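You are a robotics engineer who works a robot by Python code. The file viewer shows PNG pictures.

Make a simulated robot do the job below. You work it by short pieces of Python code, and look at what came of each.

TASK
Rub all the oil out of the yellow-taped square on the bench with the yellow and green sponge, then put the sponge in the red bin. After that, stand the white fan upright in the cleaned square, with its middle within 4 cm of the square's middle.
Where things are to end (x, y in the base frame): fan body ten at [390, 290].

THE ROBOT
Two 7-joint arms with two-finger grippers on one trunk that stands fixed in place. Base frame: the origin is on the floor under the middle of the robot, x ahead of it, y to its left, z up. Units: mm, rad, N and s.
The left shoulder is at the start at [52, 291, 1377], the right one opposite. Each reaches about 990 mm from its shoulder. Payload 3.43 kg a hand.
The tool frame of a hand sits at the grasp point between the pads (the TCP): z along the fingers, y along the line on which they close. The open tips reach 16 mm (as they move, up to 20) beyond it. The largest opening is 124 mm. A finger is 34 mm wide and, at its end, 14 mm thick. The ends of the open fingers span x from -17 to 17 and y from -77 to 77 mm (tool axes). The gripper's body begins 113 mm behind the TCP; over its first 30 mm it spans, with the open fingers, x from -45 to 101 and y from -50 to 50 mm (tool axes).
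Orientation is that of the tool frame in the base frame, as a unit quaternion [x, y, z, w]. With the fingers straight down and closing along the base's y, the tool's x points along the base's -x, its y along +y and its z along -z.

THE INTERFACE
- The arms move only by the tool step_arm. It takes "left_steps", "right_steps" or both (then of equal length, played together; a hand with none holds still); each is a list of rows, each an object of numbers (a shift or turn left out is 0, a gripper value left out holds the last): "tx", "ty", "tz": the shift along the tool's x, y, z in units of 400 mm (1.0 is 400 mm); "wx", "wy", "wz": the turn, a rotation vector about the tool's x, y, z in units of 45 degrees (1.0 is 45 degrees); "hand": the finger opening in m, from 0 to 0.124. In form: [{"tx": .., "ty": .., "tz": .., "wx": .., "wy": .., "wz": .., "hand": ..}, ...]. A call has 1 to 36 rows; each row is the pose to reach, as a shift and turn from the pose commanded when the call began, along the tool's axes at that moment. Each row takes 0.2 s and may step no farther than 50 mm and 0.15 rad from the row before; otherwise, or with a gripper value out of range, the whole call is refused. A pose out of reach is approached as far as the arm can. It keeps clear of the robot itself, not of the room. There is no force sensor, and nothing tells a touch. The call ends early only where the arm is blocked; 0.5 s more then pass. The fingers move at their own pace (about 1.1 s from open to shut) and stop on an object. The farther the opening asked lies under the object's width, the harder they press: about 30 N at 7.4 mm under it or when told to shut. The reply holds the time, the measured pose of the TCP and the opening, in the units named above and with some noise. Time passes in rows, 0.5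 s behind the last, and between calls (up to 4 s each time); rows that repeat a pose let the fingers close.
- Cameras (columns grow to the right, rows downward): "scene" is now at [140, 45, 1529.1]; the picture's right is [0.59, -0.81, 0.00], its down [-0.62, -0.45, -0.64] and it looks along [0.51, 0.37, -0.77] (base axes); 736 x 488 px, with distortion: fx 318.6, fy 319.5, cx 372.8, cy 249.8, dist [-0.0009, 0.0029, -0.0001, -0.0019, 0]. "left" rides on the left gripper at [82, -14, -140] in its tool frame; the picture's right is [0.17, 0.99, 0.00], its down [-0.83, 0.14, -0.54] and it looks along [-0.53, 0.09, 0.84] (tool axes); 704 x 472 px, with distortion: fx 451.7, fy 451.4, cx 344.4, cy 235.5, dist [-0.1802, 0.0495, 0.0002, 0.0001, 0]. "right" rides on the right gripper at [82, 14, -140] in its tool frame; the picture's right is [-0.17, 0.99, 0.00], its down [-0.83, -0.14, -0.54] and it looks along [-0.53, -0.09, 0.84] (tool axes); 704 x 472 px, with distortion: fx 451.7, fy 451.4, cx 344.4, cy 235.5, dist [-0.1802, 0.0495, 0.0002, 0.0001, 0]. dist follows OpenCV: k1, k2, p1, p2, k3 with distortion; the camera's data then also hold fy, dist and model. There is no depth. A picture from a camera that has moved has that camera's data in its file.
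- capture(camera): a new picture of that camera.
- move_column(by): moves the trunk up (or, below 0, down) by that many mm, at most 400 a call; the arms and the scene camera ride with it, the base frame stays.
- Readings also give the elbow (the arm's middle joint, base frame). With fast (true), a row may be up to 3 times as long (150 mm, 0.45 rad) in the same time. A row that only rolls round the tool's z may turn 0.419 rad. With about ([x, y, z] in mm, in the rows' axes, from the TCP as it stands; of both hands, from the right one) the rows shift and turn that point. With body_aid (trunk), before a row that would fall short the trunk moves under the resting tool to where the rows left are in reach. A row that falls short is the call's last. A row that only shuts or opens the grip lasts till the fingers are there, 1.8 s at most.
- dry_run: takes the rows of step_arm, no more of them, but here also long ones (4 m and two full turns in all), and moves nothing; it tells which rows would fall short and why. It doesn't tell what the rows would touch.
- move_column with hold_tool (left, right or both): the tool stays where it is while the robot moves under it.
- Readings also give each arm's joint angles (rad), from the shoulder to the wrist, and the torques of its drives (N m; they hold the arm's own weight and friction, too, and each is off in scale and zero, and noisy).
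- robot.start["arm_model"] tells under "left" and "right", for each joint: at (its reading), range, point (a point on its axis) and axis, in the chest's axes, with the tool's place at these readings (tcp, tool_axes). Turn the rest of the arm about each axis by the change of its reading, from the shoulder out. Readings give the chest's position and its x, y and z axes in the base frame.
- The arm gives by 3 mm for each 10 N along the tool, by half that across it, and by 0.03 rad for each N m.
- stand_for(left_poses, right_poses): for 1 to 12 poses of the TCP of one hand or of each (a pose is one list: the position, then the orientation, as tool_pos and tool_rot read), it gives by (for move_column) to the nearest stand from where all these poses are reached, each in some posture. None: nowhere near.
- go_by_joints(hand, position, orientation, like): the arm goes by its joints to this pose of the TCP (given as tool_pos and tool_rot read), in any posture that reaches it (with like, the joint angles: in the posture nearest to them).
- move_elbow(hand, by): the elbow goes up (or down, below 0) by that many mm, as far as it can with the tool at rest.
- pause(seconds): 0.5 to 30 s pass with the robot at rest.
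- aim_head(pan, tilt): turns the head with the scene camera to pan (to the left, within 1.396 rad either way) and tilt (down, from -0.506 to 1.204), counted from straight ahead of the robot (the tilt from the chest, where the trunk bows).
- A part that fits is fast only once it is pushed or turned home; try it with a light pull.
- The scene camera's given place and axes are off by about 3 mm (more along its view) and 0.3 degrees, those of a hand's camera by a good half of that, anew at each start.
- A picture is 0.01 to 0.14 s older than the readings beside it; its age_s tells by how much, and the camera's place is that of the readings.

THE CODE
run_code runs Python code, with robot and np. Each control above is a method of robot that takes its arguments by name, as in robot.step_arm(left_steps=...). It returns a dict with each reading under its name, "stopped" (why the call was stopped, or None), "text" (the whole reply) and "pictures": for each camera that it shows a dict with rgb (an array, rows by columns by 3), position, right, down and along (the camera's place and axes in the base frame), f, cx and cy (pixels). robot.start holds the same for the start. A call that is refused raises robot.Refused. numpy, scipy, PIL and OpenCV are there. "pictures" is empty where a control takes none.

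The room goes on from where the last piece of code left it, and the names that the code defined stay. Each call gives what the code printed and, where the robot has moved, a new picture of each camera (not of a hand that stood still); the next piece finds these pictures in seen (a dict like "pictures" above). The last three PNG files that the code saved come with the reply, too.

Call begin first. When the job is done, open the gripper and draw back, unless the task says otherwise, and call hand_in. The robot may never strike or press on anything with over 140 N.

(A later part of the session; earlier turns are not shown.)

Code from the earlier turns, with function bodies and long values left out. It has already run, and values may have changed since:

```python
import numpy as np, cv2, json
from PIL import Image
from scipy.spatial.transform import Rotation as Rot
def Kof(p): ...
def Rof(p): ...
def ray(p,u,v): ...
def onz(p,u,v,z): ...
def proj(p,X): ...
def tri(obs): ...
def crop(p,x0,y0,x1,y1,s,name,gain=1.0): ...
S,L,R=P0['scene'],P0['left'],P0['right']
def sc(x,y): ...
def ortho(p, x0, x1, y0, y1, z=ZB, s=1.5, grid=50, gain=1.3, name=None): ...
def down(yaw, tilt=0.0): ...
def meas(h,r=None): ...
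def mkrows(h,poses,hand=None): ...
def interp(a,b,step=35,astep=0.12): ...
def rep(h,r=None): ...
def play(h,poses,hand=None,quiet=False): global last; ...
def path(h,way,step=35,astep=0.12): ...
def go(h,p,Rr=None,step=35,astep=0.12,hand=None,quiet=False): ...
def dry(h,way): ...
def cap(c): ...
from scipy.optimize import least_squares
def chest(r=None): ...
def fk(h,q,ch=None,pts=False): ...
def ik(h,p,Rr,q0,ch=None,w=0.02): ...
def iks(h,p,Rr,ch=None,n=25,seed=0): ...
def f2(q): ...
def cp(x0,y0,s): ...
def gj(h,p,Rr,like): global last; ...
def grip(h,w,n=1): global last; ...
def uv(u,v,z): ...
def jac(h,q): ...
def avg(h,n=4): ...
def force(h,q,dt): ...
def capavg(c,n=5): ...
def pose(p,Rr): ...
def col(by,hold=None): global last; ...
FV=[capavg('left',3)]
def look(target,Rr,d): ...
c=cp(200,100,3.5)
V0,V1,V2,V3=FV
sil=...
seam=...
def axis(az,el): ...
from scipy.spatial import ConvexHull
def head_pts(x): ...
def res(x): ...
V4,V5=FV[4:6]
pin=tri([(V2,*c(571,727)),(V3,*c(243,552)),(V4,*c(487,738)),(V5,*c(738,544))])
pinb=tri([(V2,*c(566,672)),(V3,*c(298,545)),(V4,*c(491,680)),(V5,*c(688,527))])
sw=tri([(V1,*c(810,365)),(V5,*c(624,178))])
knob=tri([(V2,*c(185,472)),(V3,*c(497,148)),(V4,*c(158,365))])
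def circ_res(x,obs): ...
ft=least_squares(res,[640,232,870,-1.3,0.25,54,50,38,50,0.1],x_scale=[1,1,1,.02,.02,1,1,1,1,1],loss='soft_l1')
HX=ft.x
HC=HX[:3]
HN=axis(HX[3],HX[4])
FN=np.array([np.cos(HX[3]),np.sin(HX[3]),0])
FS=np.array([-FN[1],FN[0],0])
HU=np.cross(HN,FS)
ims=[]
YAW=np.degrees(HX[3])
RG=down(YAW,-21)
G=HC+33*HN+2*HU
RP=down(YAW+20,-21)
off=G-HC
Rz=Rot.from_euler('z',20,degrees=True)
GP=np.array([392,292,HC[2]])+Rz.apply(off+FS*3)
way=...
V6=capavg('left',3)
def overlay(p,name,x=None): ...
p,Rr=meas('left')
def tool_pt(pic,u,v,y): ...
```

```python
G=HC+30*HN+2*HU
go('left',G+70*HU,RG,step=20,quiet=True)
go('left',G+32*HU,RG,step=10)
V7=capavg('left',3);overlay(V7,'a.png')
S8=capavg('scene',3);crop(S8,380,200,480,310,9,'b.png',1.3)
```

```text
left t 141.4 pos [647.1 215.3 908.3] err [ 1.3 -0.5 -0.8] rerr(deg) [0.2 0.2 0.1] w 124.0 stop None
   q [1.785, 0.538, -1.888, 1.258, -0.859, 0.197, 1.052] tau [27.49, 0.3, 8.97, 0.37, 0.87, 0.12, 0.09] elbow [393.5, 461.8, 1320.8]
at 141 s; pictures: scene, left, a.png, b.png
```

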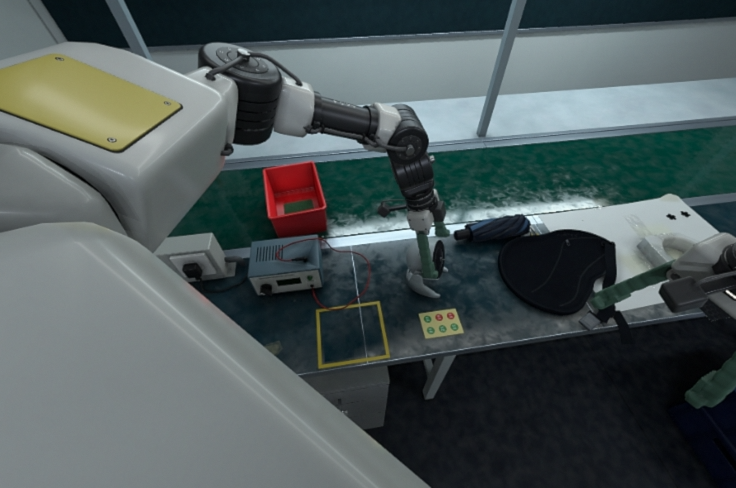

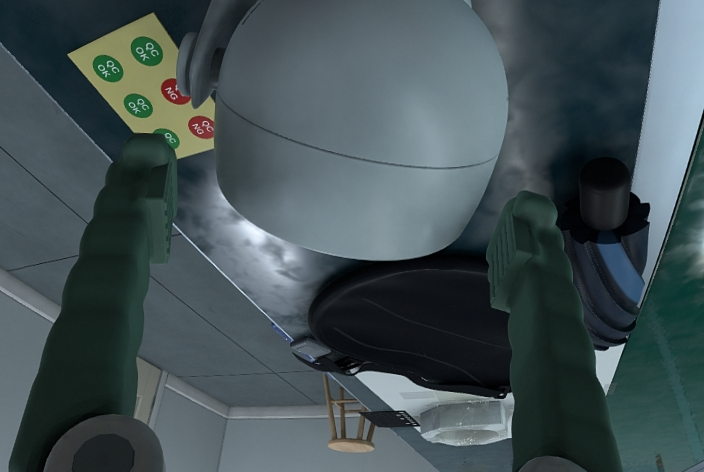

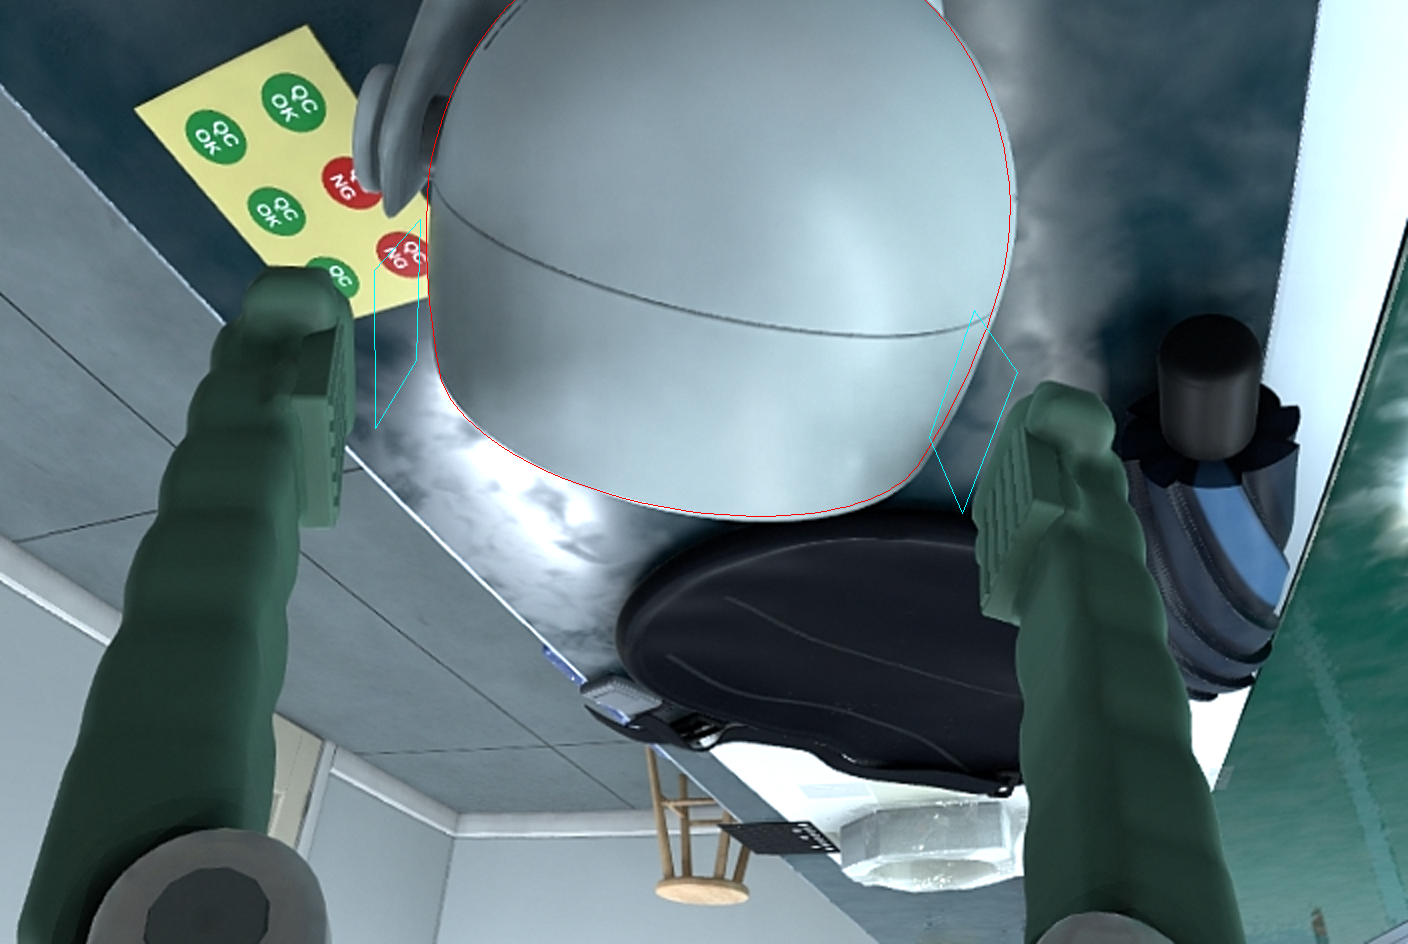

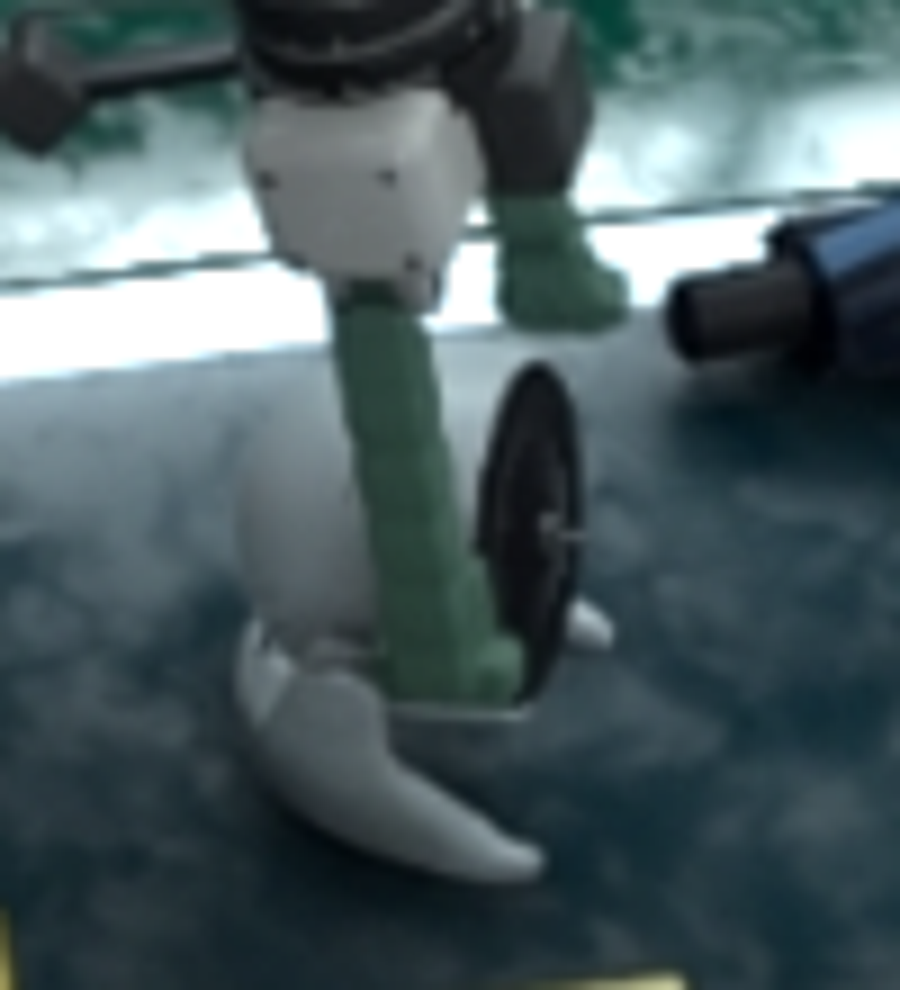

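```python
go('left',G,RG,step=7)
V8=capavg('left',3);overlay(V8,'a.png')
S8=capavg('scene',3);crop(S8,380,200,480,310,9,'b.png',1.3)
tf0,pf0,qf0=avg('left')
```

```text
left t 142.9 pos [648.4 203.7 879.7] err [-0.6 -1.   0.4] rerr(deg) [0.2 0.2 0.1] w 124.0 stop None
   q [1.747, 0.487, -1.92, 1.192, -0.806, 0.204, 1.047] tau [27.69, 0.18, 8.68, -0.46, 0.86, 0.11, -0.02] elbow [400.0, 445.0, 1304.3]
at 145 s; pictures: scene, left, a.png, b.png
```

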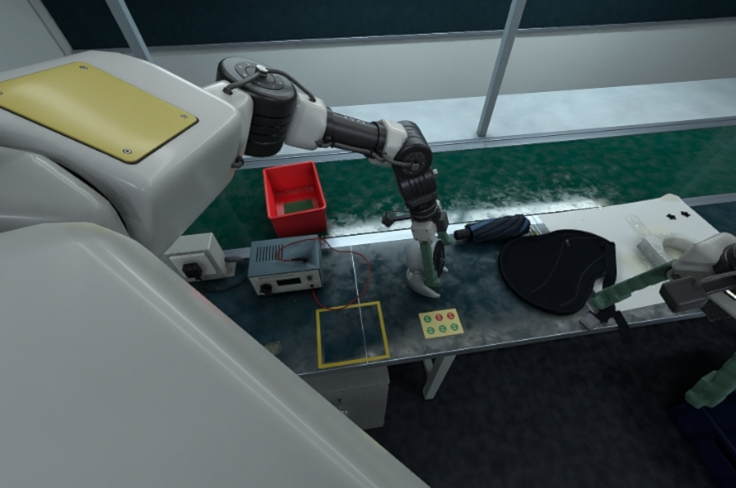

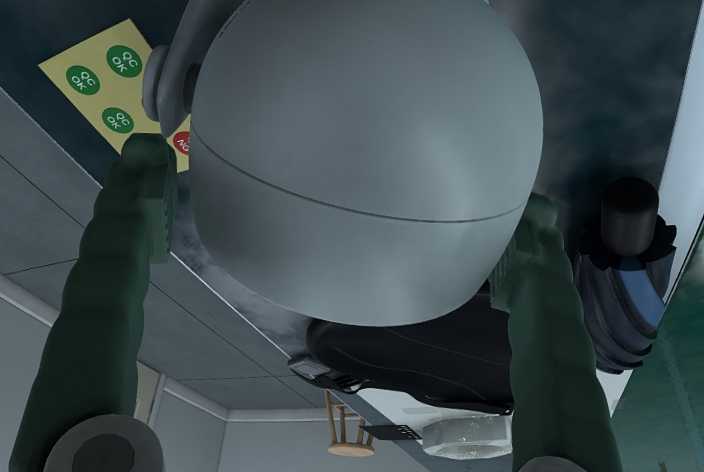

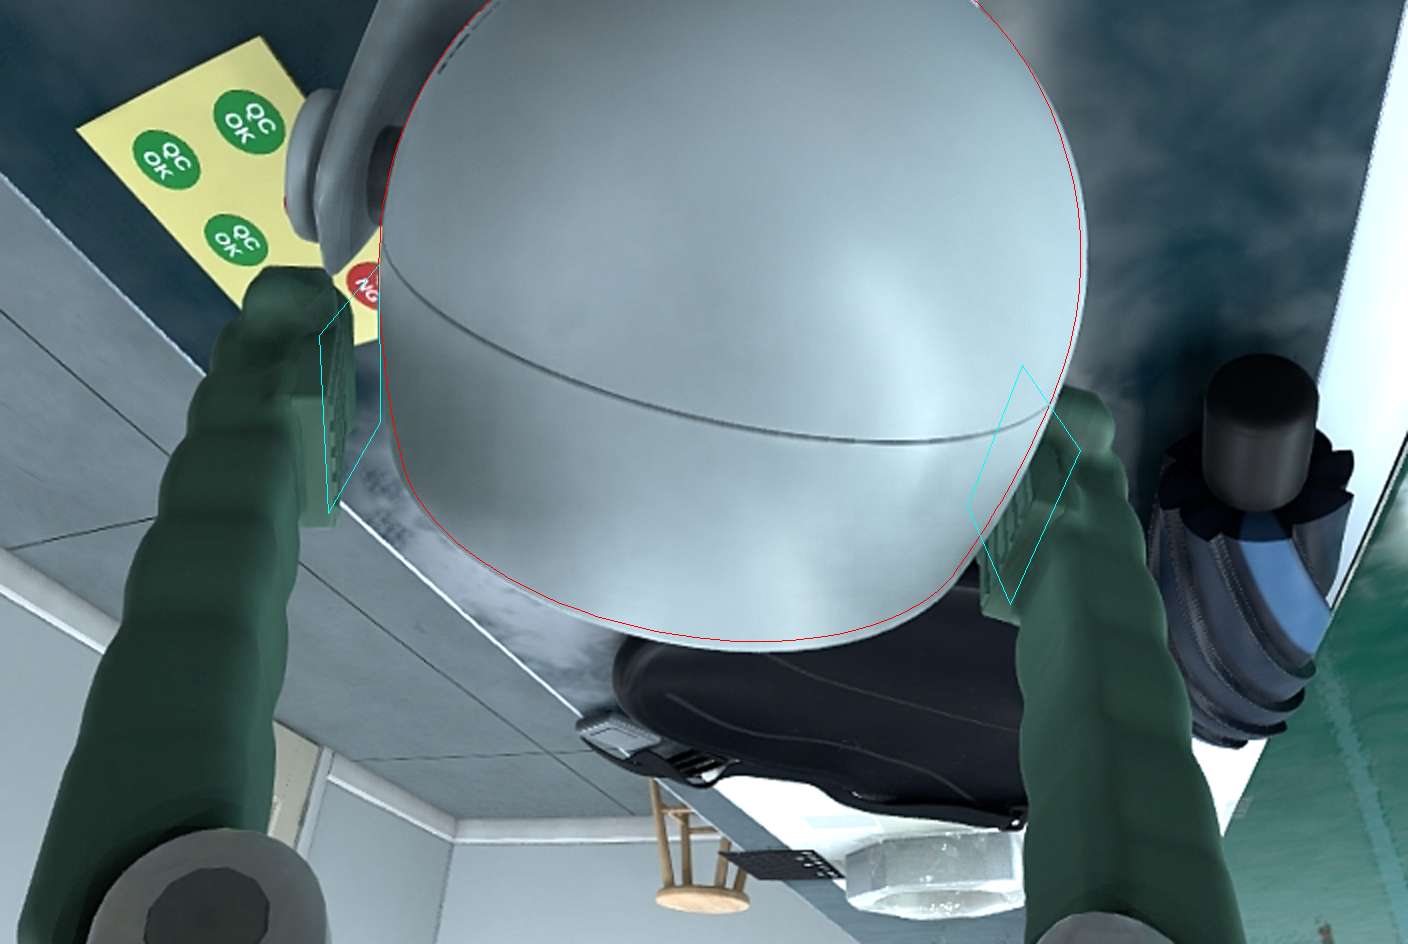

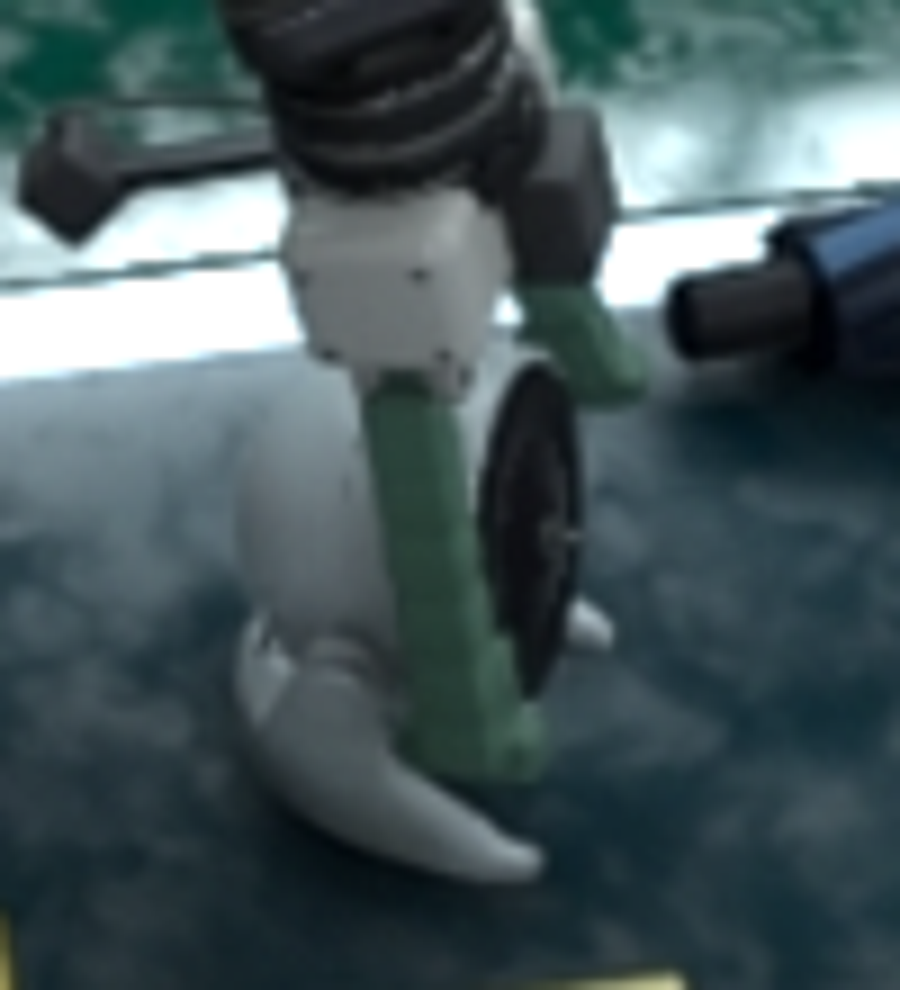

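```python
go('left',G+FS*0.8,RG,quiet=True)
grip('left',0.113,2);grip('left',0.106,2);grip('left',0.09,4)
V9=capavg('left',2)
go('left',G+FS*0.8+[0,0,12],RG,step=3)
V10=capavg('left',2);tf1,pf1,qf1=avg('left');print('F',force('left',qf1,tf1-tf0),f2(tf1-tf0))
V11=capavg('left',2)
Image.fromarray(np.hstack([np.clip(v['rgb']*1.4,0,255).astype(np.uint8)[:,80:620] for v in (V9,V10,V11)])).save('a.png')
S8=capavg('scene',3);crop(S8,380,200,480,310,9,'b.png',1.3)
```

```text
left t 146.2 pos [649.7 202.9 879.1] err [-0.  -2.  -0.2] rerr(deg) [0.3 0.  0.1] w 113.1 stop None
   q [1.747, 0.487, -1.92, 1.189, -0.806, 0.204, 1.045] tau [26.81, 0.17, 7.73, 0.6, 0.53, 0.39, 0.05] elbow [402.8, 442.8, 1305.2]
left t 147.0 pos [650.5 205.9 879.9] err [0.8 1.  0.6] rerr(deg) [ 0.3 -0.2  0.1] w 110.4 stop None
   q [1.749, 0.487, -1.92, 1.19, -0.806, 0.201, 1.045] tau [26.22, -0.74, 8.32, 1.03, 0.48, 0.75, 0.06] elbow [402.8, 442.8, 1305.2]
left t 148.2 pos [650.5 205.8 879.8] err [0.8 0.9 0.5] rerr(deg) [ 0.1 -0.1 -0.1] w 110.4 stop None
   q [1.747, 0.485, -1.92, 1.187, -0.806, 0.208, 1.04] tau [26.16, -0.59, 8.12, 1.07, 0.33, 0.92, 0.15] elbow [402.8, 442.8, 1305.2]
left t 149.6 pos [648.6 206.1 892.2] err [-1.1  1.2  0.9] rerr(deg) [-0.1  0.   0.1] w 110.4 stop None
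   q [1.763, 0.503, -1.908, 1.216, -0.824, 0.206, 1.052] tau [30.36, 0.44, 9.92, -0.2, 1.08, 0.19, 0.06] elbow [397.5, 449.9, 1311.6]
F [-0.1  0.2 -3.1] [1.92 -0.25 1.28 -0.01 0.26 0.11 0.01]
at 152 s; pictures: scene, left, a.png, b.png
```

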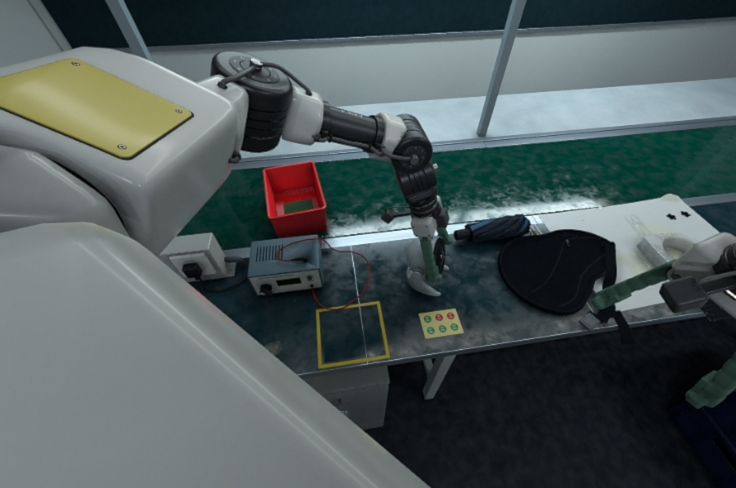

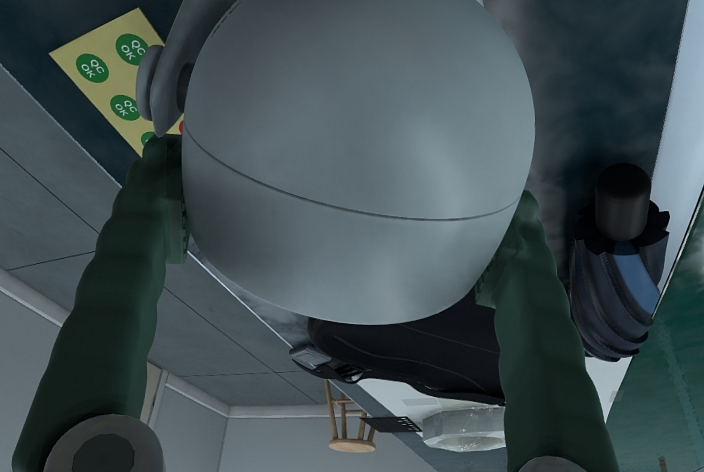

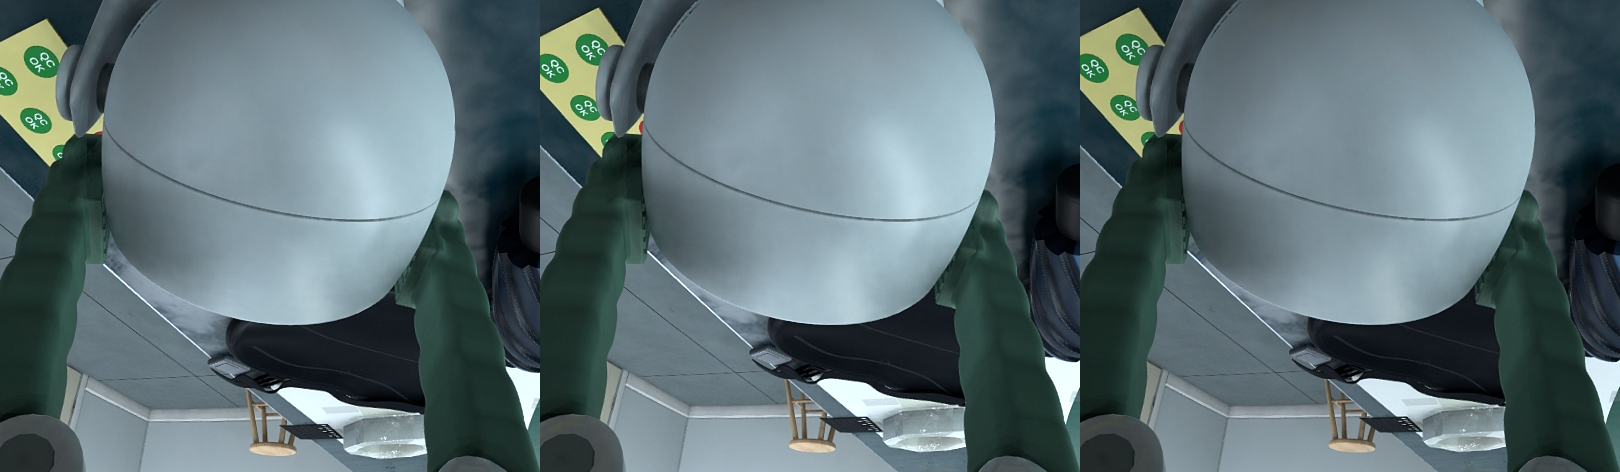

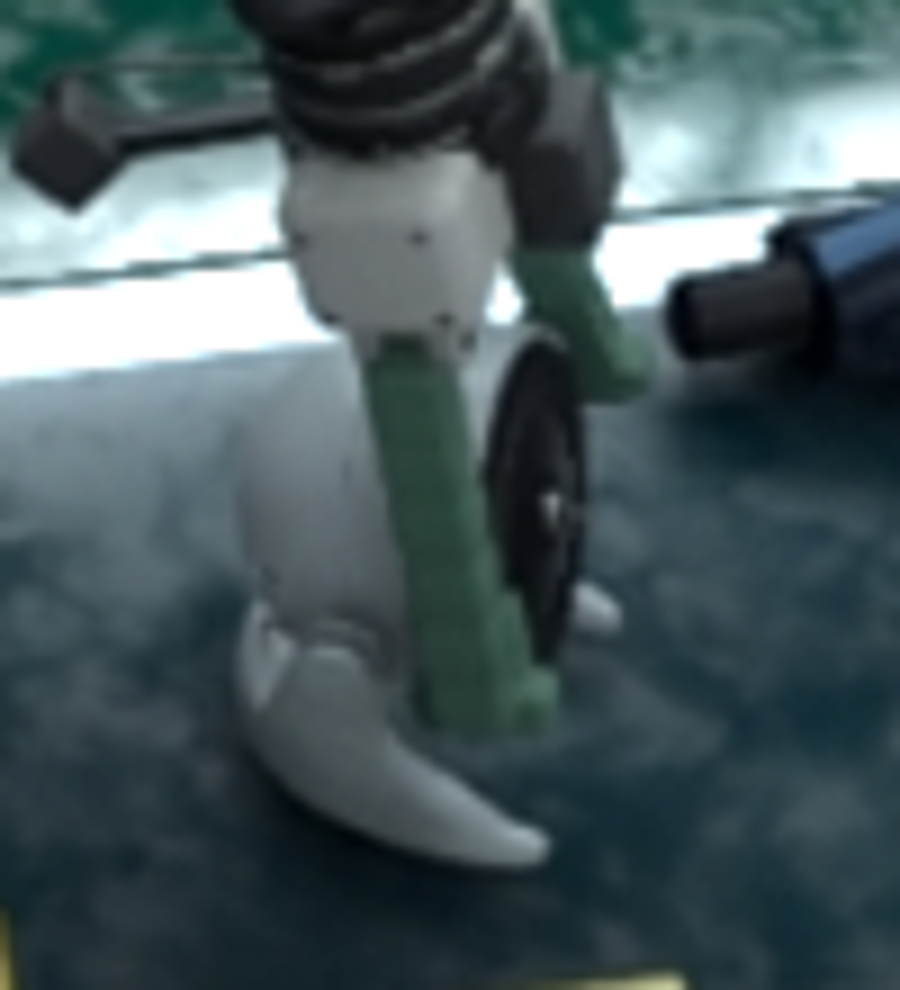

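```python
G1=G+FS*0.8
GP=np.array([391,291,HC[2]])+Rz.apply(G1-HC+FS*2);print(GP)
play('left',path('left',[(G1+[0,0,35],RG)],step=8)+interp((G1+[0,0,35],RG),(GP+[0,0,35],RP),step=15,astep=.05)+interp((GP+[0,0,35],RP),(GP+[0,0,15],RP),step=7))
V12=capavg('left',2)
Image.fromarray(np.hstack([np.clip(v['rgb']*1.4,0,255).astype(np.uint8) for v in (V9,V12)])).save('a.png')
S8=capavg('scene',3);crop(S8,285,250,425,380,7,'b.png',1.3)
tf2,pf2,qf2=avg('left')
```

```text
[409.2 270.5 879.3]
left t 156.5 pos [409.2 269.5 894. ] err [-0.  -1.  -0.3] rerr(deg) [ 0.1 -0.  -0. ] w 110.4 stop None
   q [1.639, 1.049, -1.918, 2.162, -0.74, -0.435, 1.499] tau [16.77, 3.02, 8.39, 4.48, 1.14, -0.03, 0.1] elbow [258.6, 610.4, 1309.5]
at 159 s; pictures: scene, left, a.png, b.png
```

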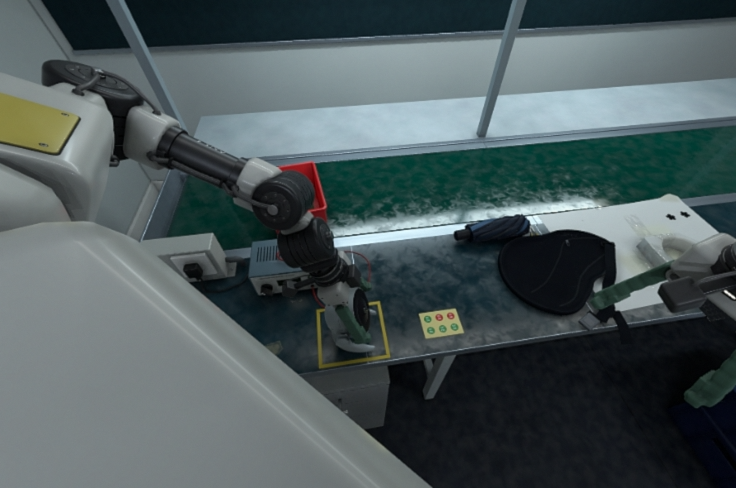

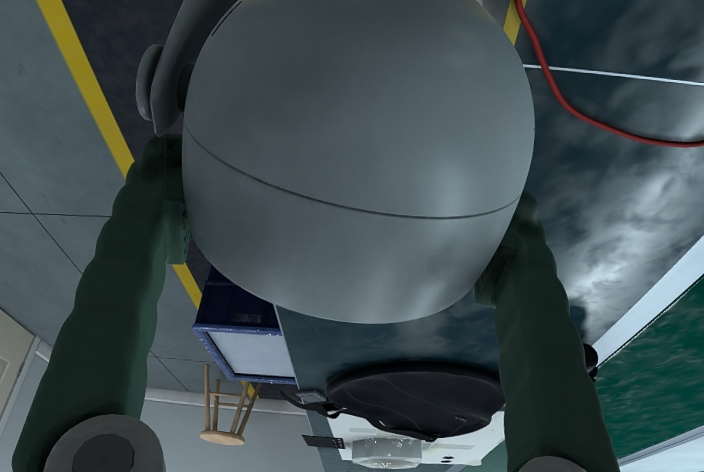

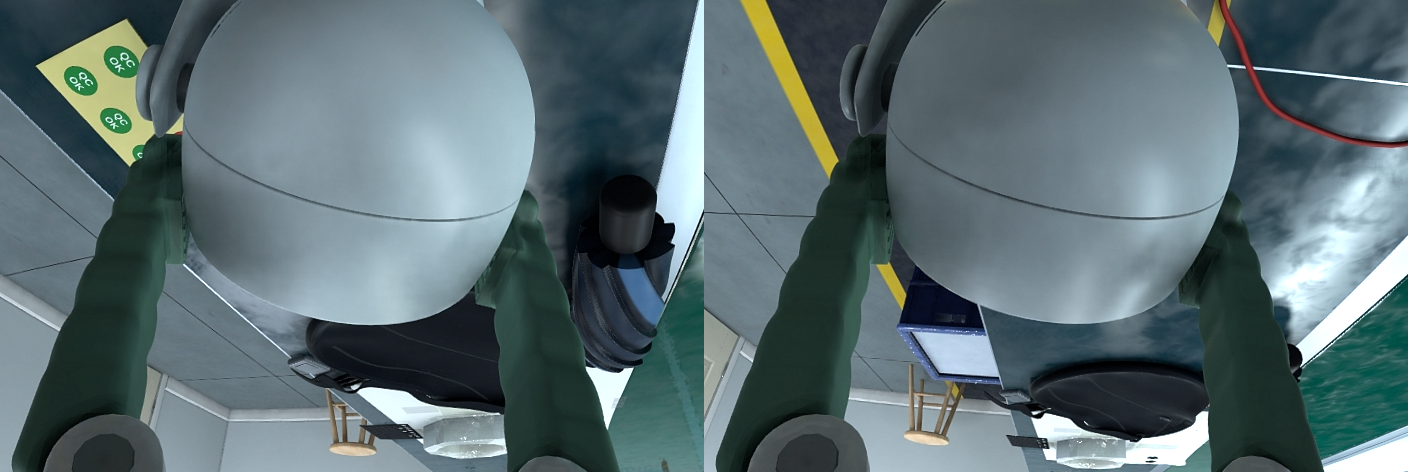

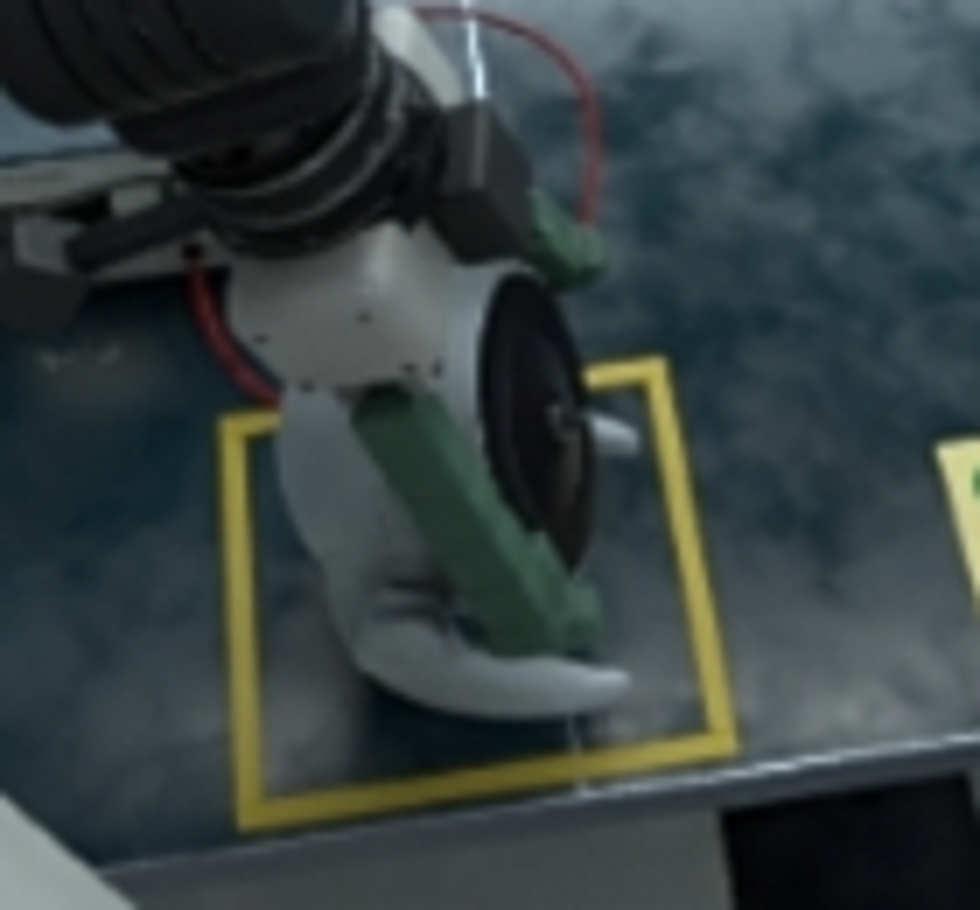

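```python
go('left',GP+[0,0,5],RP,step=4,quiet=True);tf2,pf2,qf2=avg('left',3)
for dz in (1,-0.8):
    go('left',GP+[0,0,dz],RP,step=1.5,quiet=True);t,p,q=avg('left',3);print(dz,p,'F',force('left',q,t-tf2))
```

```text
1 [410.2 269.  880.6] F [ 1.2 -1.4  2.1]
-0.8 [410.1 269.3 880.6] F [ 0.9 -2.1  6. ]
at 165 s; pictures: scene, left
```

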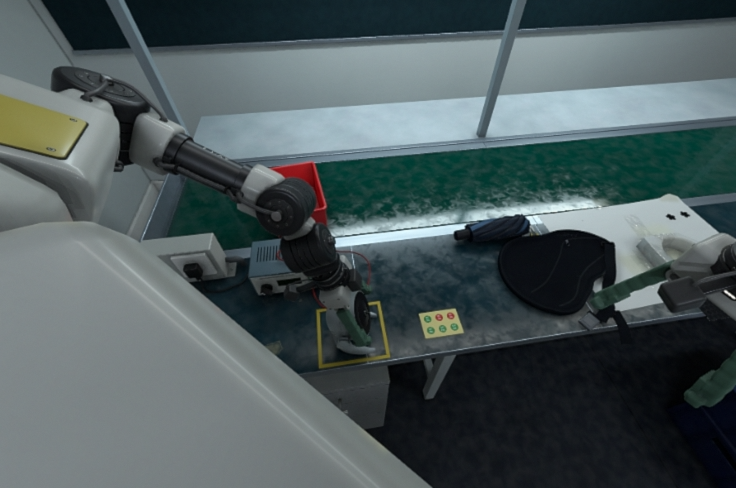

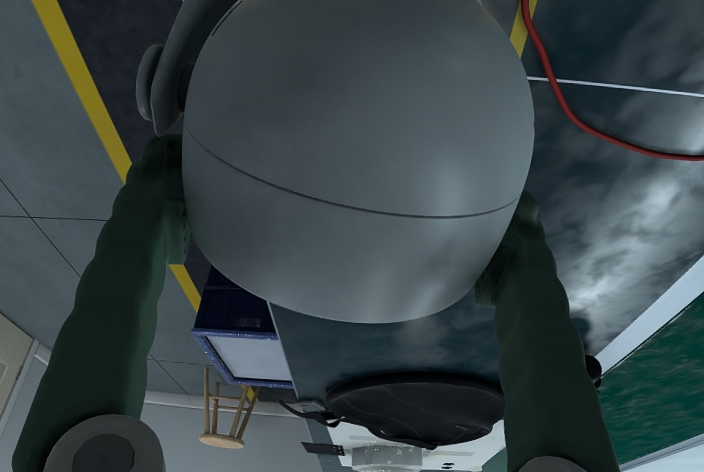

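```python
go('left',GP+[0,0,0.2],RP,quiet=True)
for w in (0.108,0.113,0.118,0.124): grip('left',w,2)
V13=capavg('left',2)
HU2=Rz.apply(HU);HN2=Rz.apply(HN)
wy=[(GP+3*HN2+10*HU2,RP),(GP+5*HN2+45*HU2,RP),(GP+20*HN2+100*HU2,RP)]
r=dry('left',wy)
play('left',path('left',wy[:2],step=7))
if 'every row' in r['text']: play('left',path('left',wy[2:],step=15))
Image.fromarray(np.clip(V13['rgb']*1.4,0,255).astype(np.uint8)).save('a.png')
```

```text
left t 166.3 pos [409.2 269.7 880.1] err [-0.  -0.8  0.6] rerr(deg) [ 0.2 -0.1  0. ] w 110.4 stop None
   q [1.606, 1.038, -1.918, 2.136, -0.712, -0.443, 1.47] tau [15.16, 3.53, 6.51, 3.29, 0.02, -0.08, 0.09] elbow [262.8, 606.1, 1302.0]
left t 167.1 pos [408.6 270.8 879.5] err [-0.6  0.3  0. ] rerr(deg) [0.  0.  0.1] w 112.7 stop None
   q [1.6, 1.04, -1.918, 2.135, -0.703, -0.443, 1.463] tau [16.13, 2.47, 7.69, 3.64, 0.86, -0.05, 0.07] elbow [256.7, 607.6, 1299.5]
left t 167.9 pos [408.8 270.8 879.6] err [-0.4  0.3  0.1] rerr(deg) [ 0.1 -0.   0.1] w 117.7 stop None
   q [1.6, 1.04, -1.918, 2.135, -0.703, -0.443, 1.463] tau [15.73, 2.95, 7.9, 3.75, 0.91, 0.02, -0.01] elbow [260.0, 608.7, 1301.9]
left t 168.7 pos [408.8 270.8 879.6] err [-0.4  0.3  0.1] rerr(deg) [ 0.1 -0.   0.1] w 123.8 stop None
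   q [1.6, 1.04, -1.918, 2.135, -0.703, -0.443, 1.463] tau [16.1, 3.47, 7.47, 3.95, 0.87, -0.02, -0.01] elbow [257.5, 605.4, 1299.3]
every row is in reach
left t 170.7 pos [401.4 280.3 923. ] err [-1.1  0.4 -0.1] rerr(deg) [ 0.1 -0.   0.1] w 123.8 stop None
   q [1.707, 1.105, -1.908, 2.239, -0.806, -0.41, 1.546] tau [14.86, 1.3, 8.02, 3.17, 0.9, 0.05, 0.0] elbow [243.4, 618.6, 1325.7]
left t 172.0 pos [400.7 284.5 980.9] err [ 1.6 -0.1  1.1] rerr(deg) [ 0.1 -0.   0.1] w 123.8 stop None
   q [1.834, 1.15, -1.862, 2.335, -0.948, -0.328, 1.669] tau [13.95, -0.08, 7.97, 2.24, 0.83, -0.13, 0.13] elbow [235.6, 631.7, 1351.7]
at 172 s; pictures: scene, left, a.png
```

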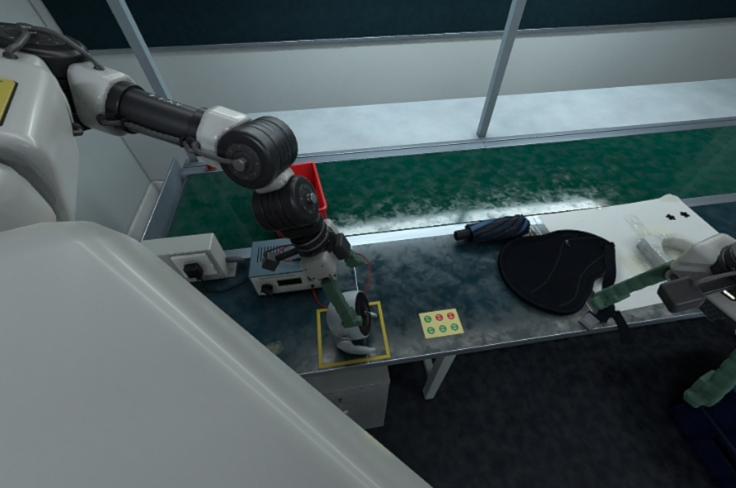

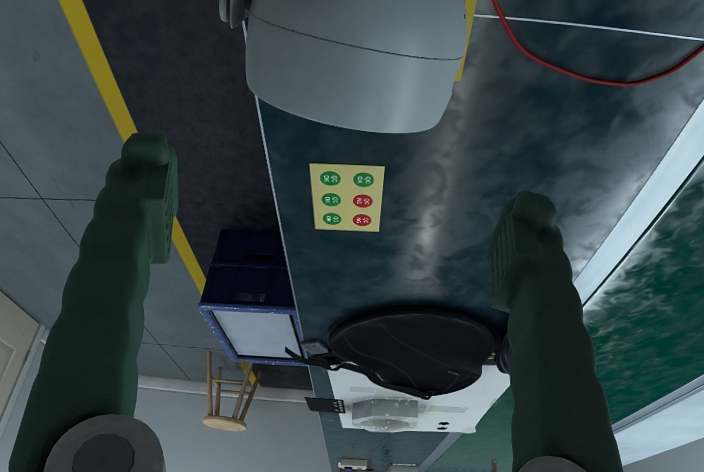

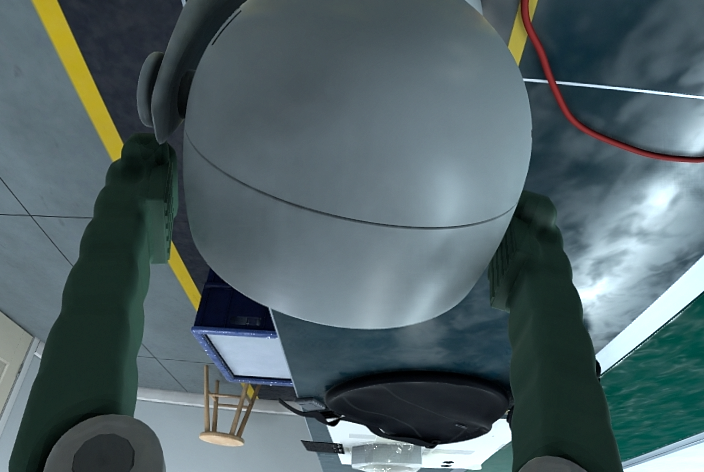

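```python
wy=[([410,300,1040],down(-50,10))]
r=dry('left',wy)
if 'every row' in r['text']: play('left',path('left',wy,step=20))
V14=capavg('left',3)
x2=HX.copy();x2[:3]=GP-Rz.apply(G1-HC);x2[3]+=np.radians(20);print('expected head centre',x2[:3])
overlay(V14,'a.png',x2)
wy=[([420,500,1130],down(-20,10))]
r=dry('left',wy)
if 'every row' in r['text']: play('left',path('left',wy,step=30))
last=robot.pause(seconds=3)
S9=capavg('scene',3);V15=capavg('left',2)
A=ortho(S,200,950,-100,850,s=.8,grid=0);B=ortho(S9,200,950,-100,850,s=.8,grid=0)
Image.fromarray(np.hstack([A,B])).save('b.png');crop(S9,285,260,425,380,7,'c.png',1.3)
```

```text
every row is in reach
left t 173.6 pos [ 411.1  299.2 1039.4] err [ 1.1 -0.8 -0.6] rerr(deg) [ 0.3 -0.   0.1] w 123.8 stop None
   q [2.222, 0.654, -2.044, 2.142, -1.356, 0.145, 2.124] tau [20.58, -3.12, 7.47, -0.52, -0.31, -0.01, 0.01] elbow [366.6, 501.5, 1456.9]
expected head centre [392.6 292.2 866.6]
every row is in reach
left t 175.7 pos [ 418.3  502.1 1128.7] err [-1.7  2.1 -1.3] rerr(deg) [-0.4  0.1 -0.1] w 123.8 stop None
   q [2.683, 1.023, -2.423, 1.92, -1.457, 0.363, 1.939] tau [15.63, -12.49, 9.35, -2.21, -0.55, 0.07, 0.01] elbow [228.9, 606.5, 1510.0]
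at 179 s; pictures: scene, left, a.png, b.png, c.png
```

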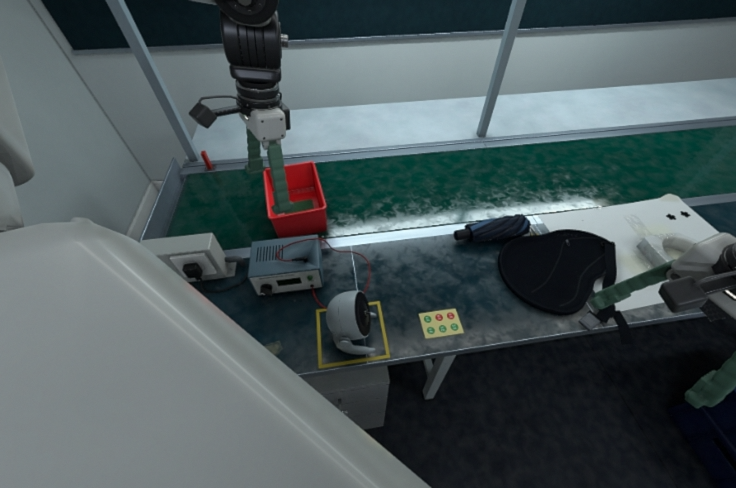

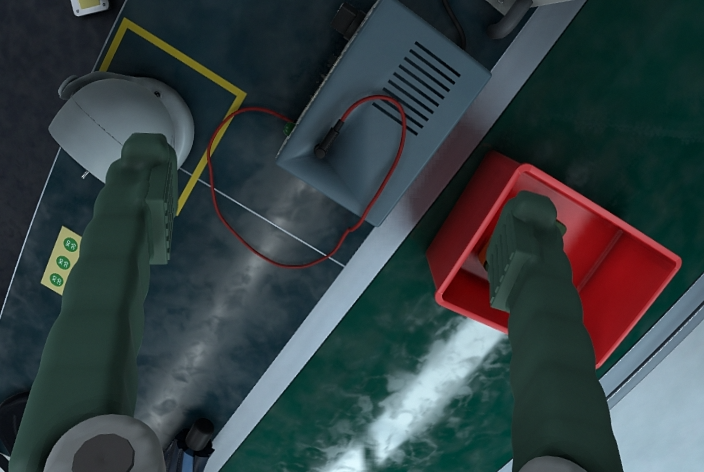

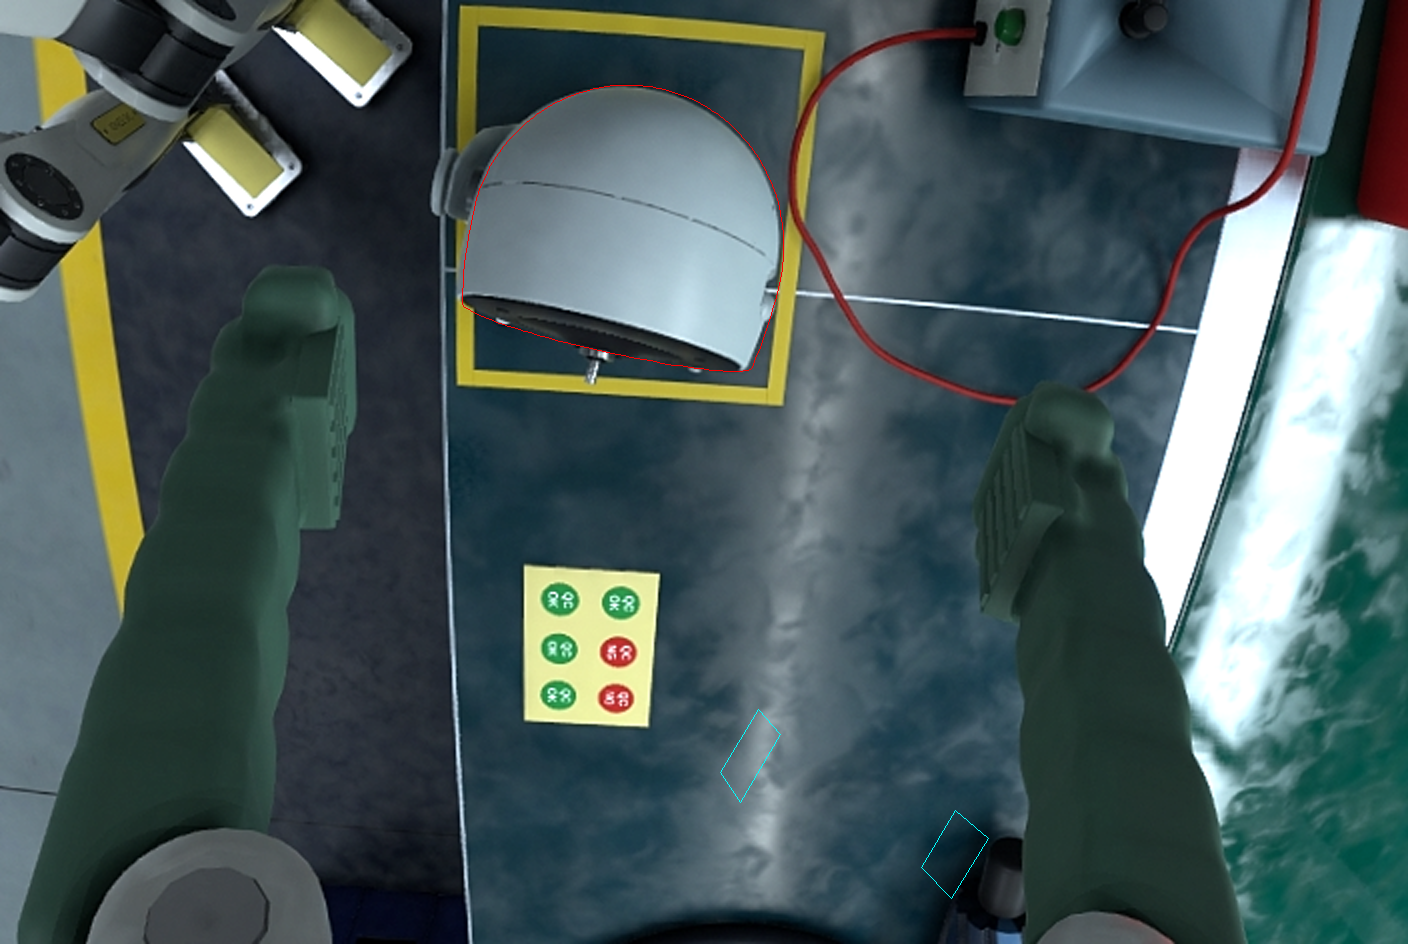

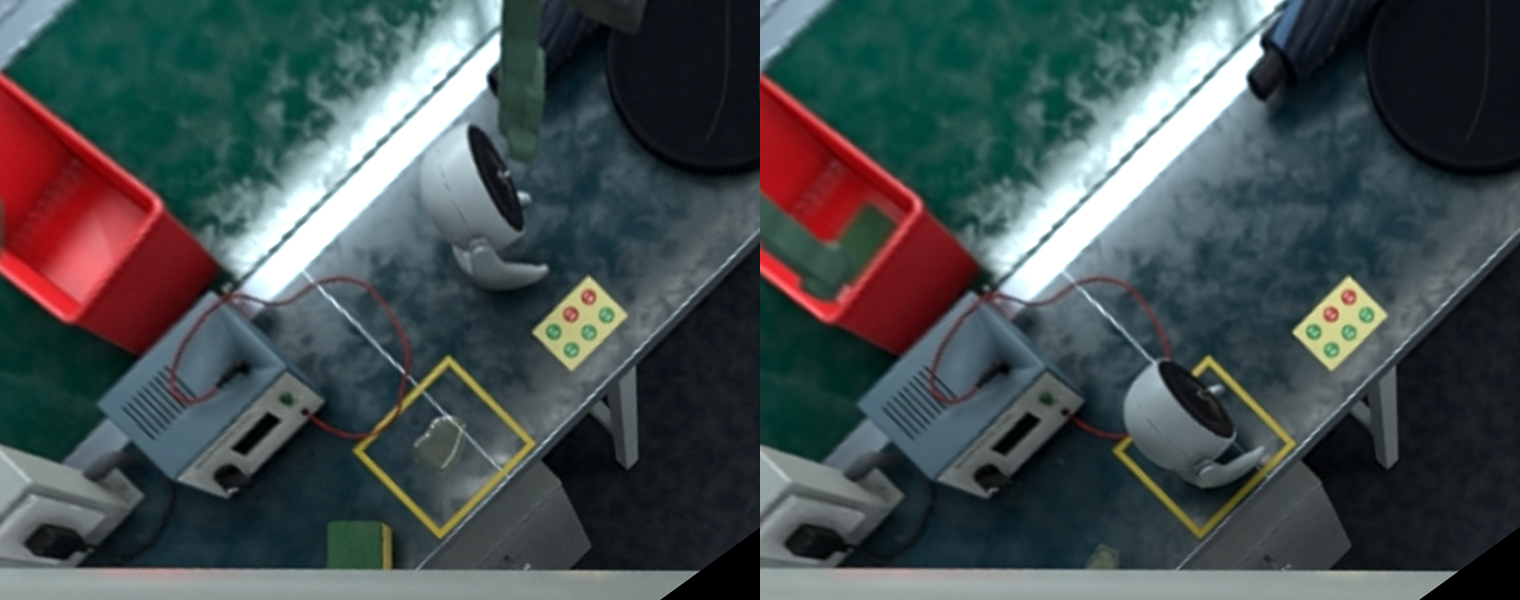

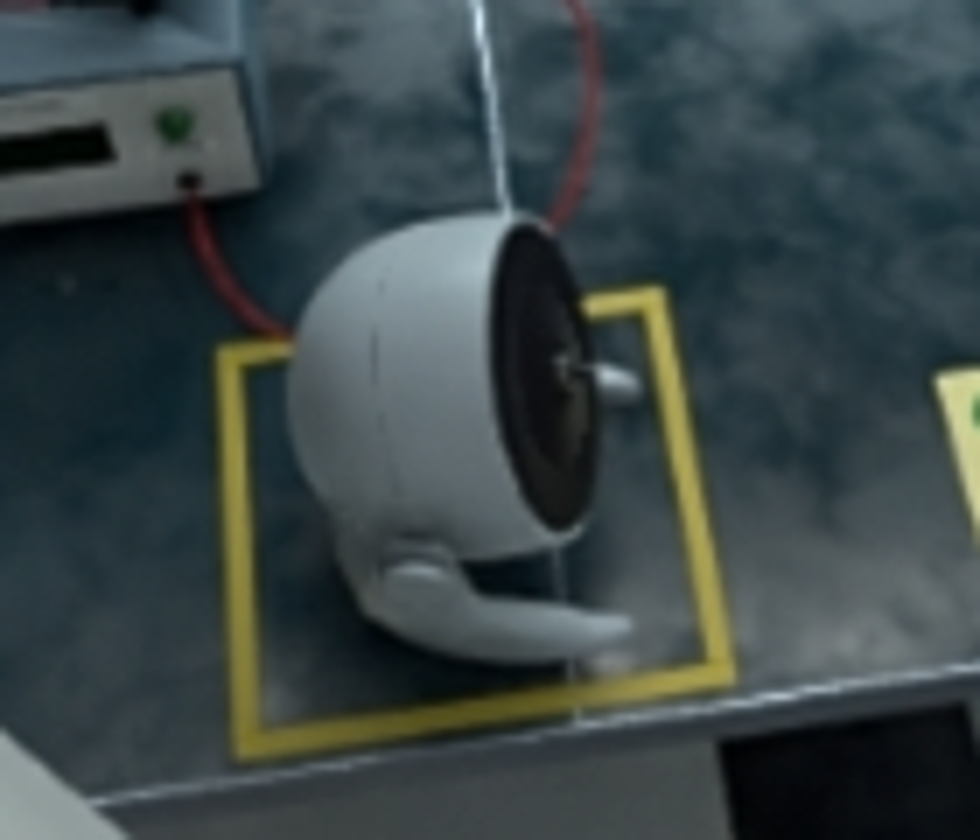

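Request:
hand_in()

```text
Handed in.
```

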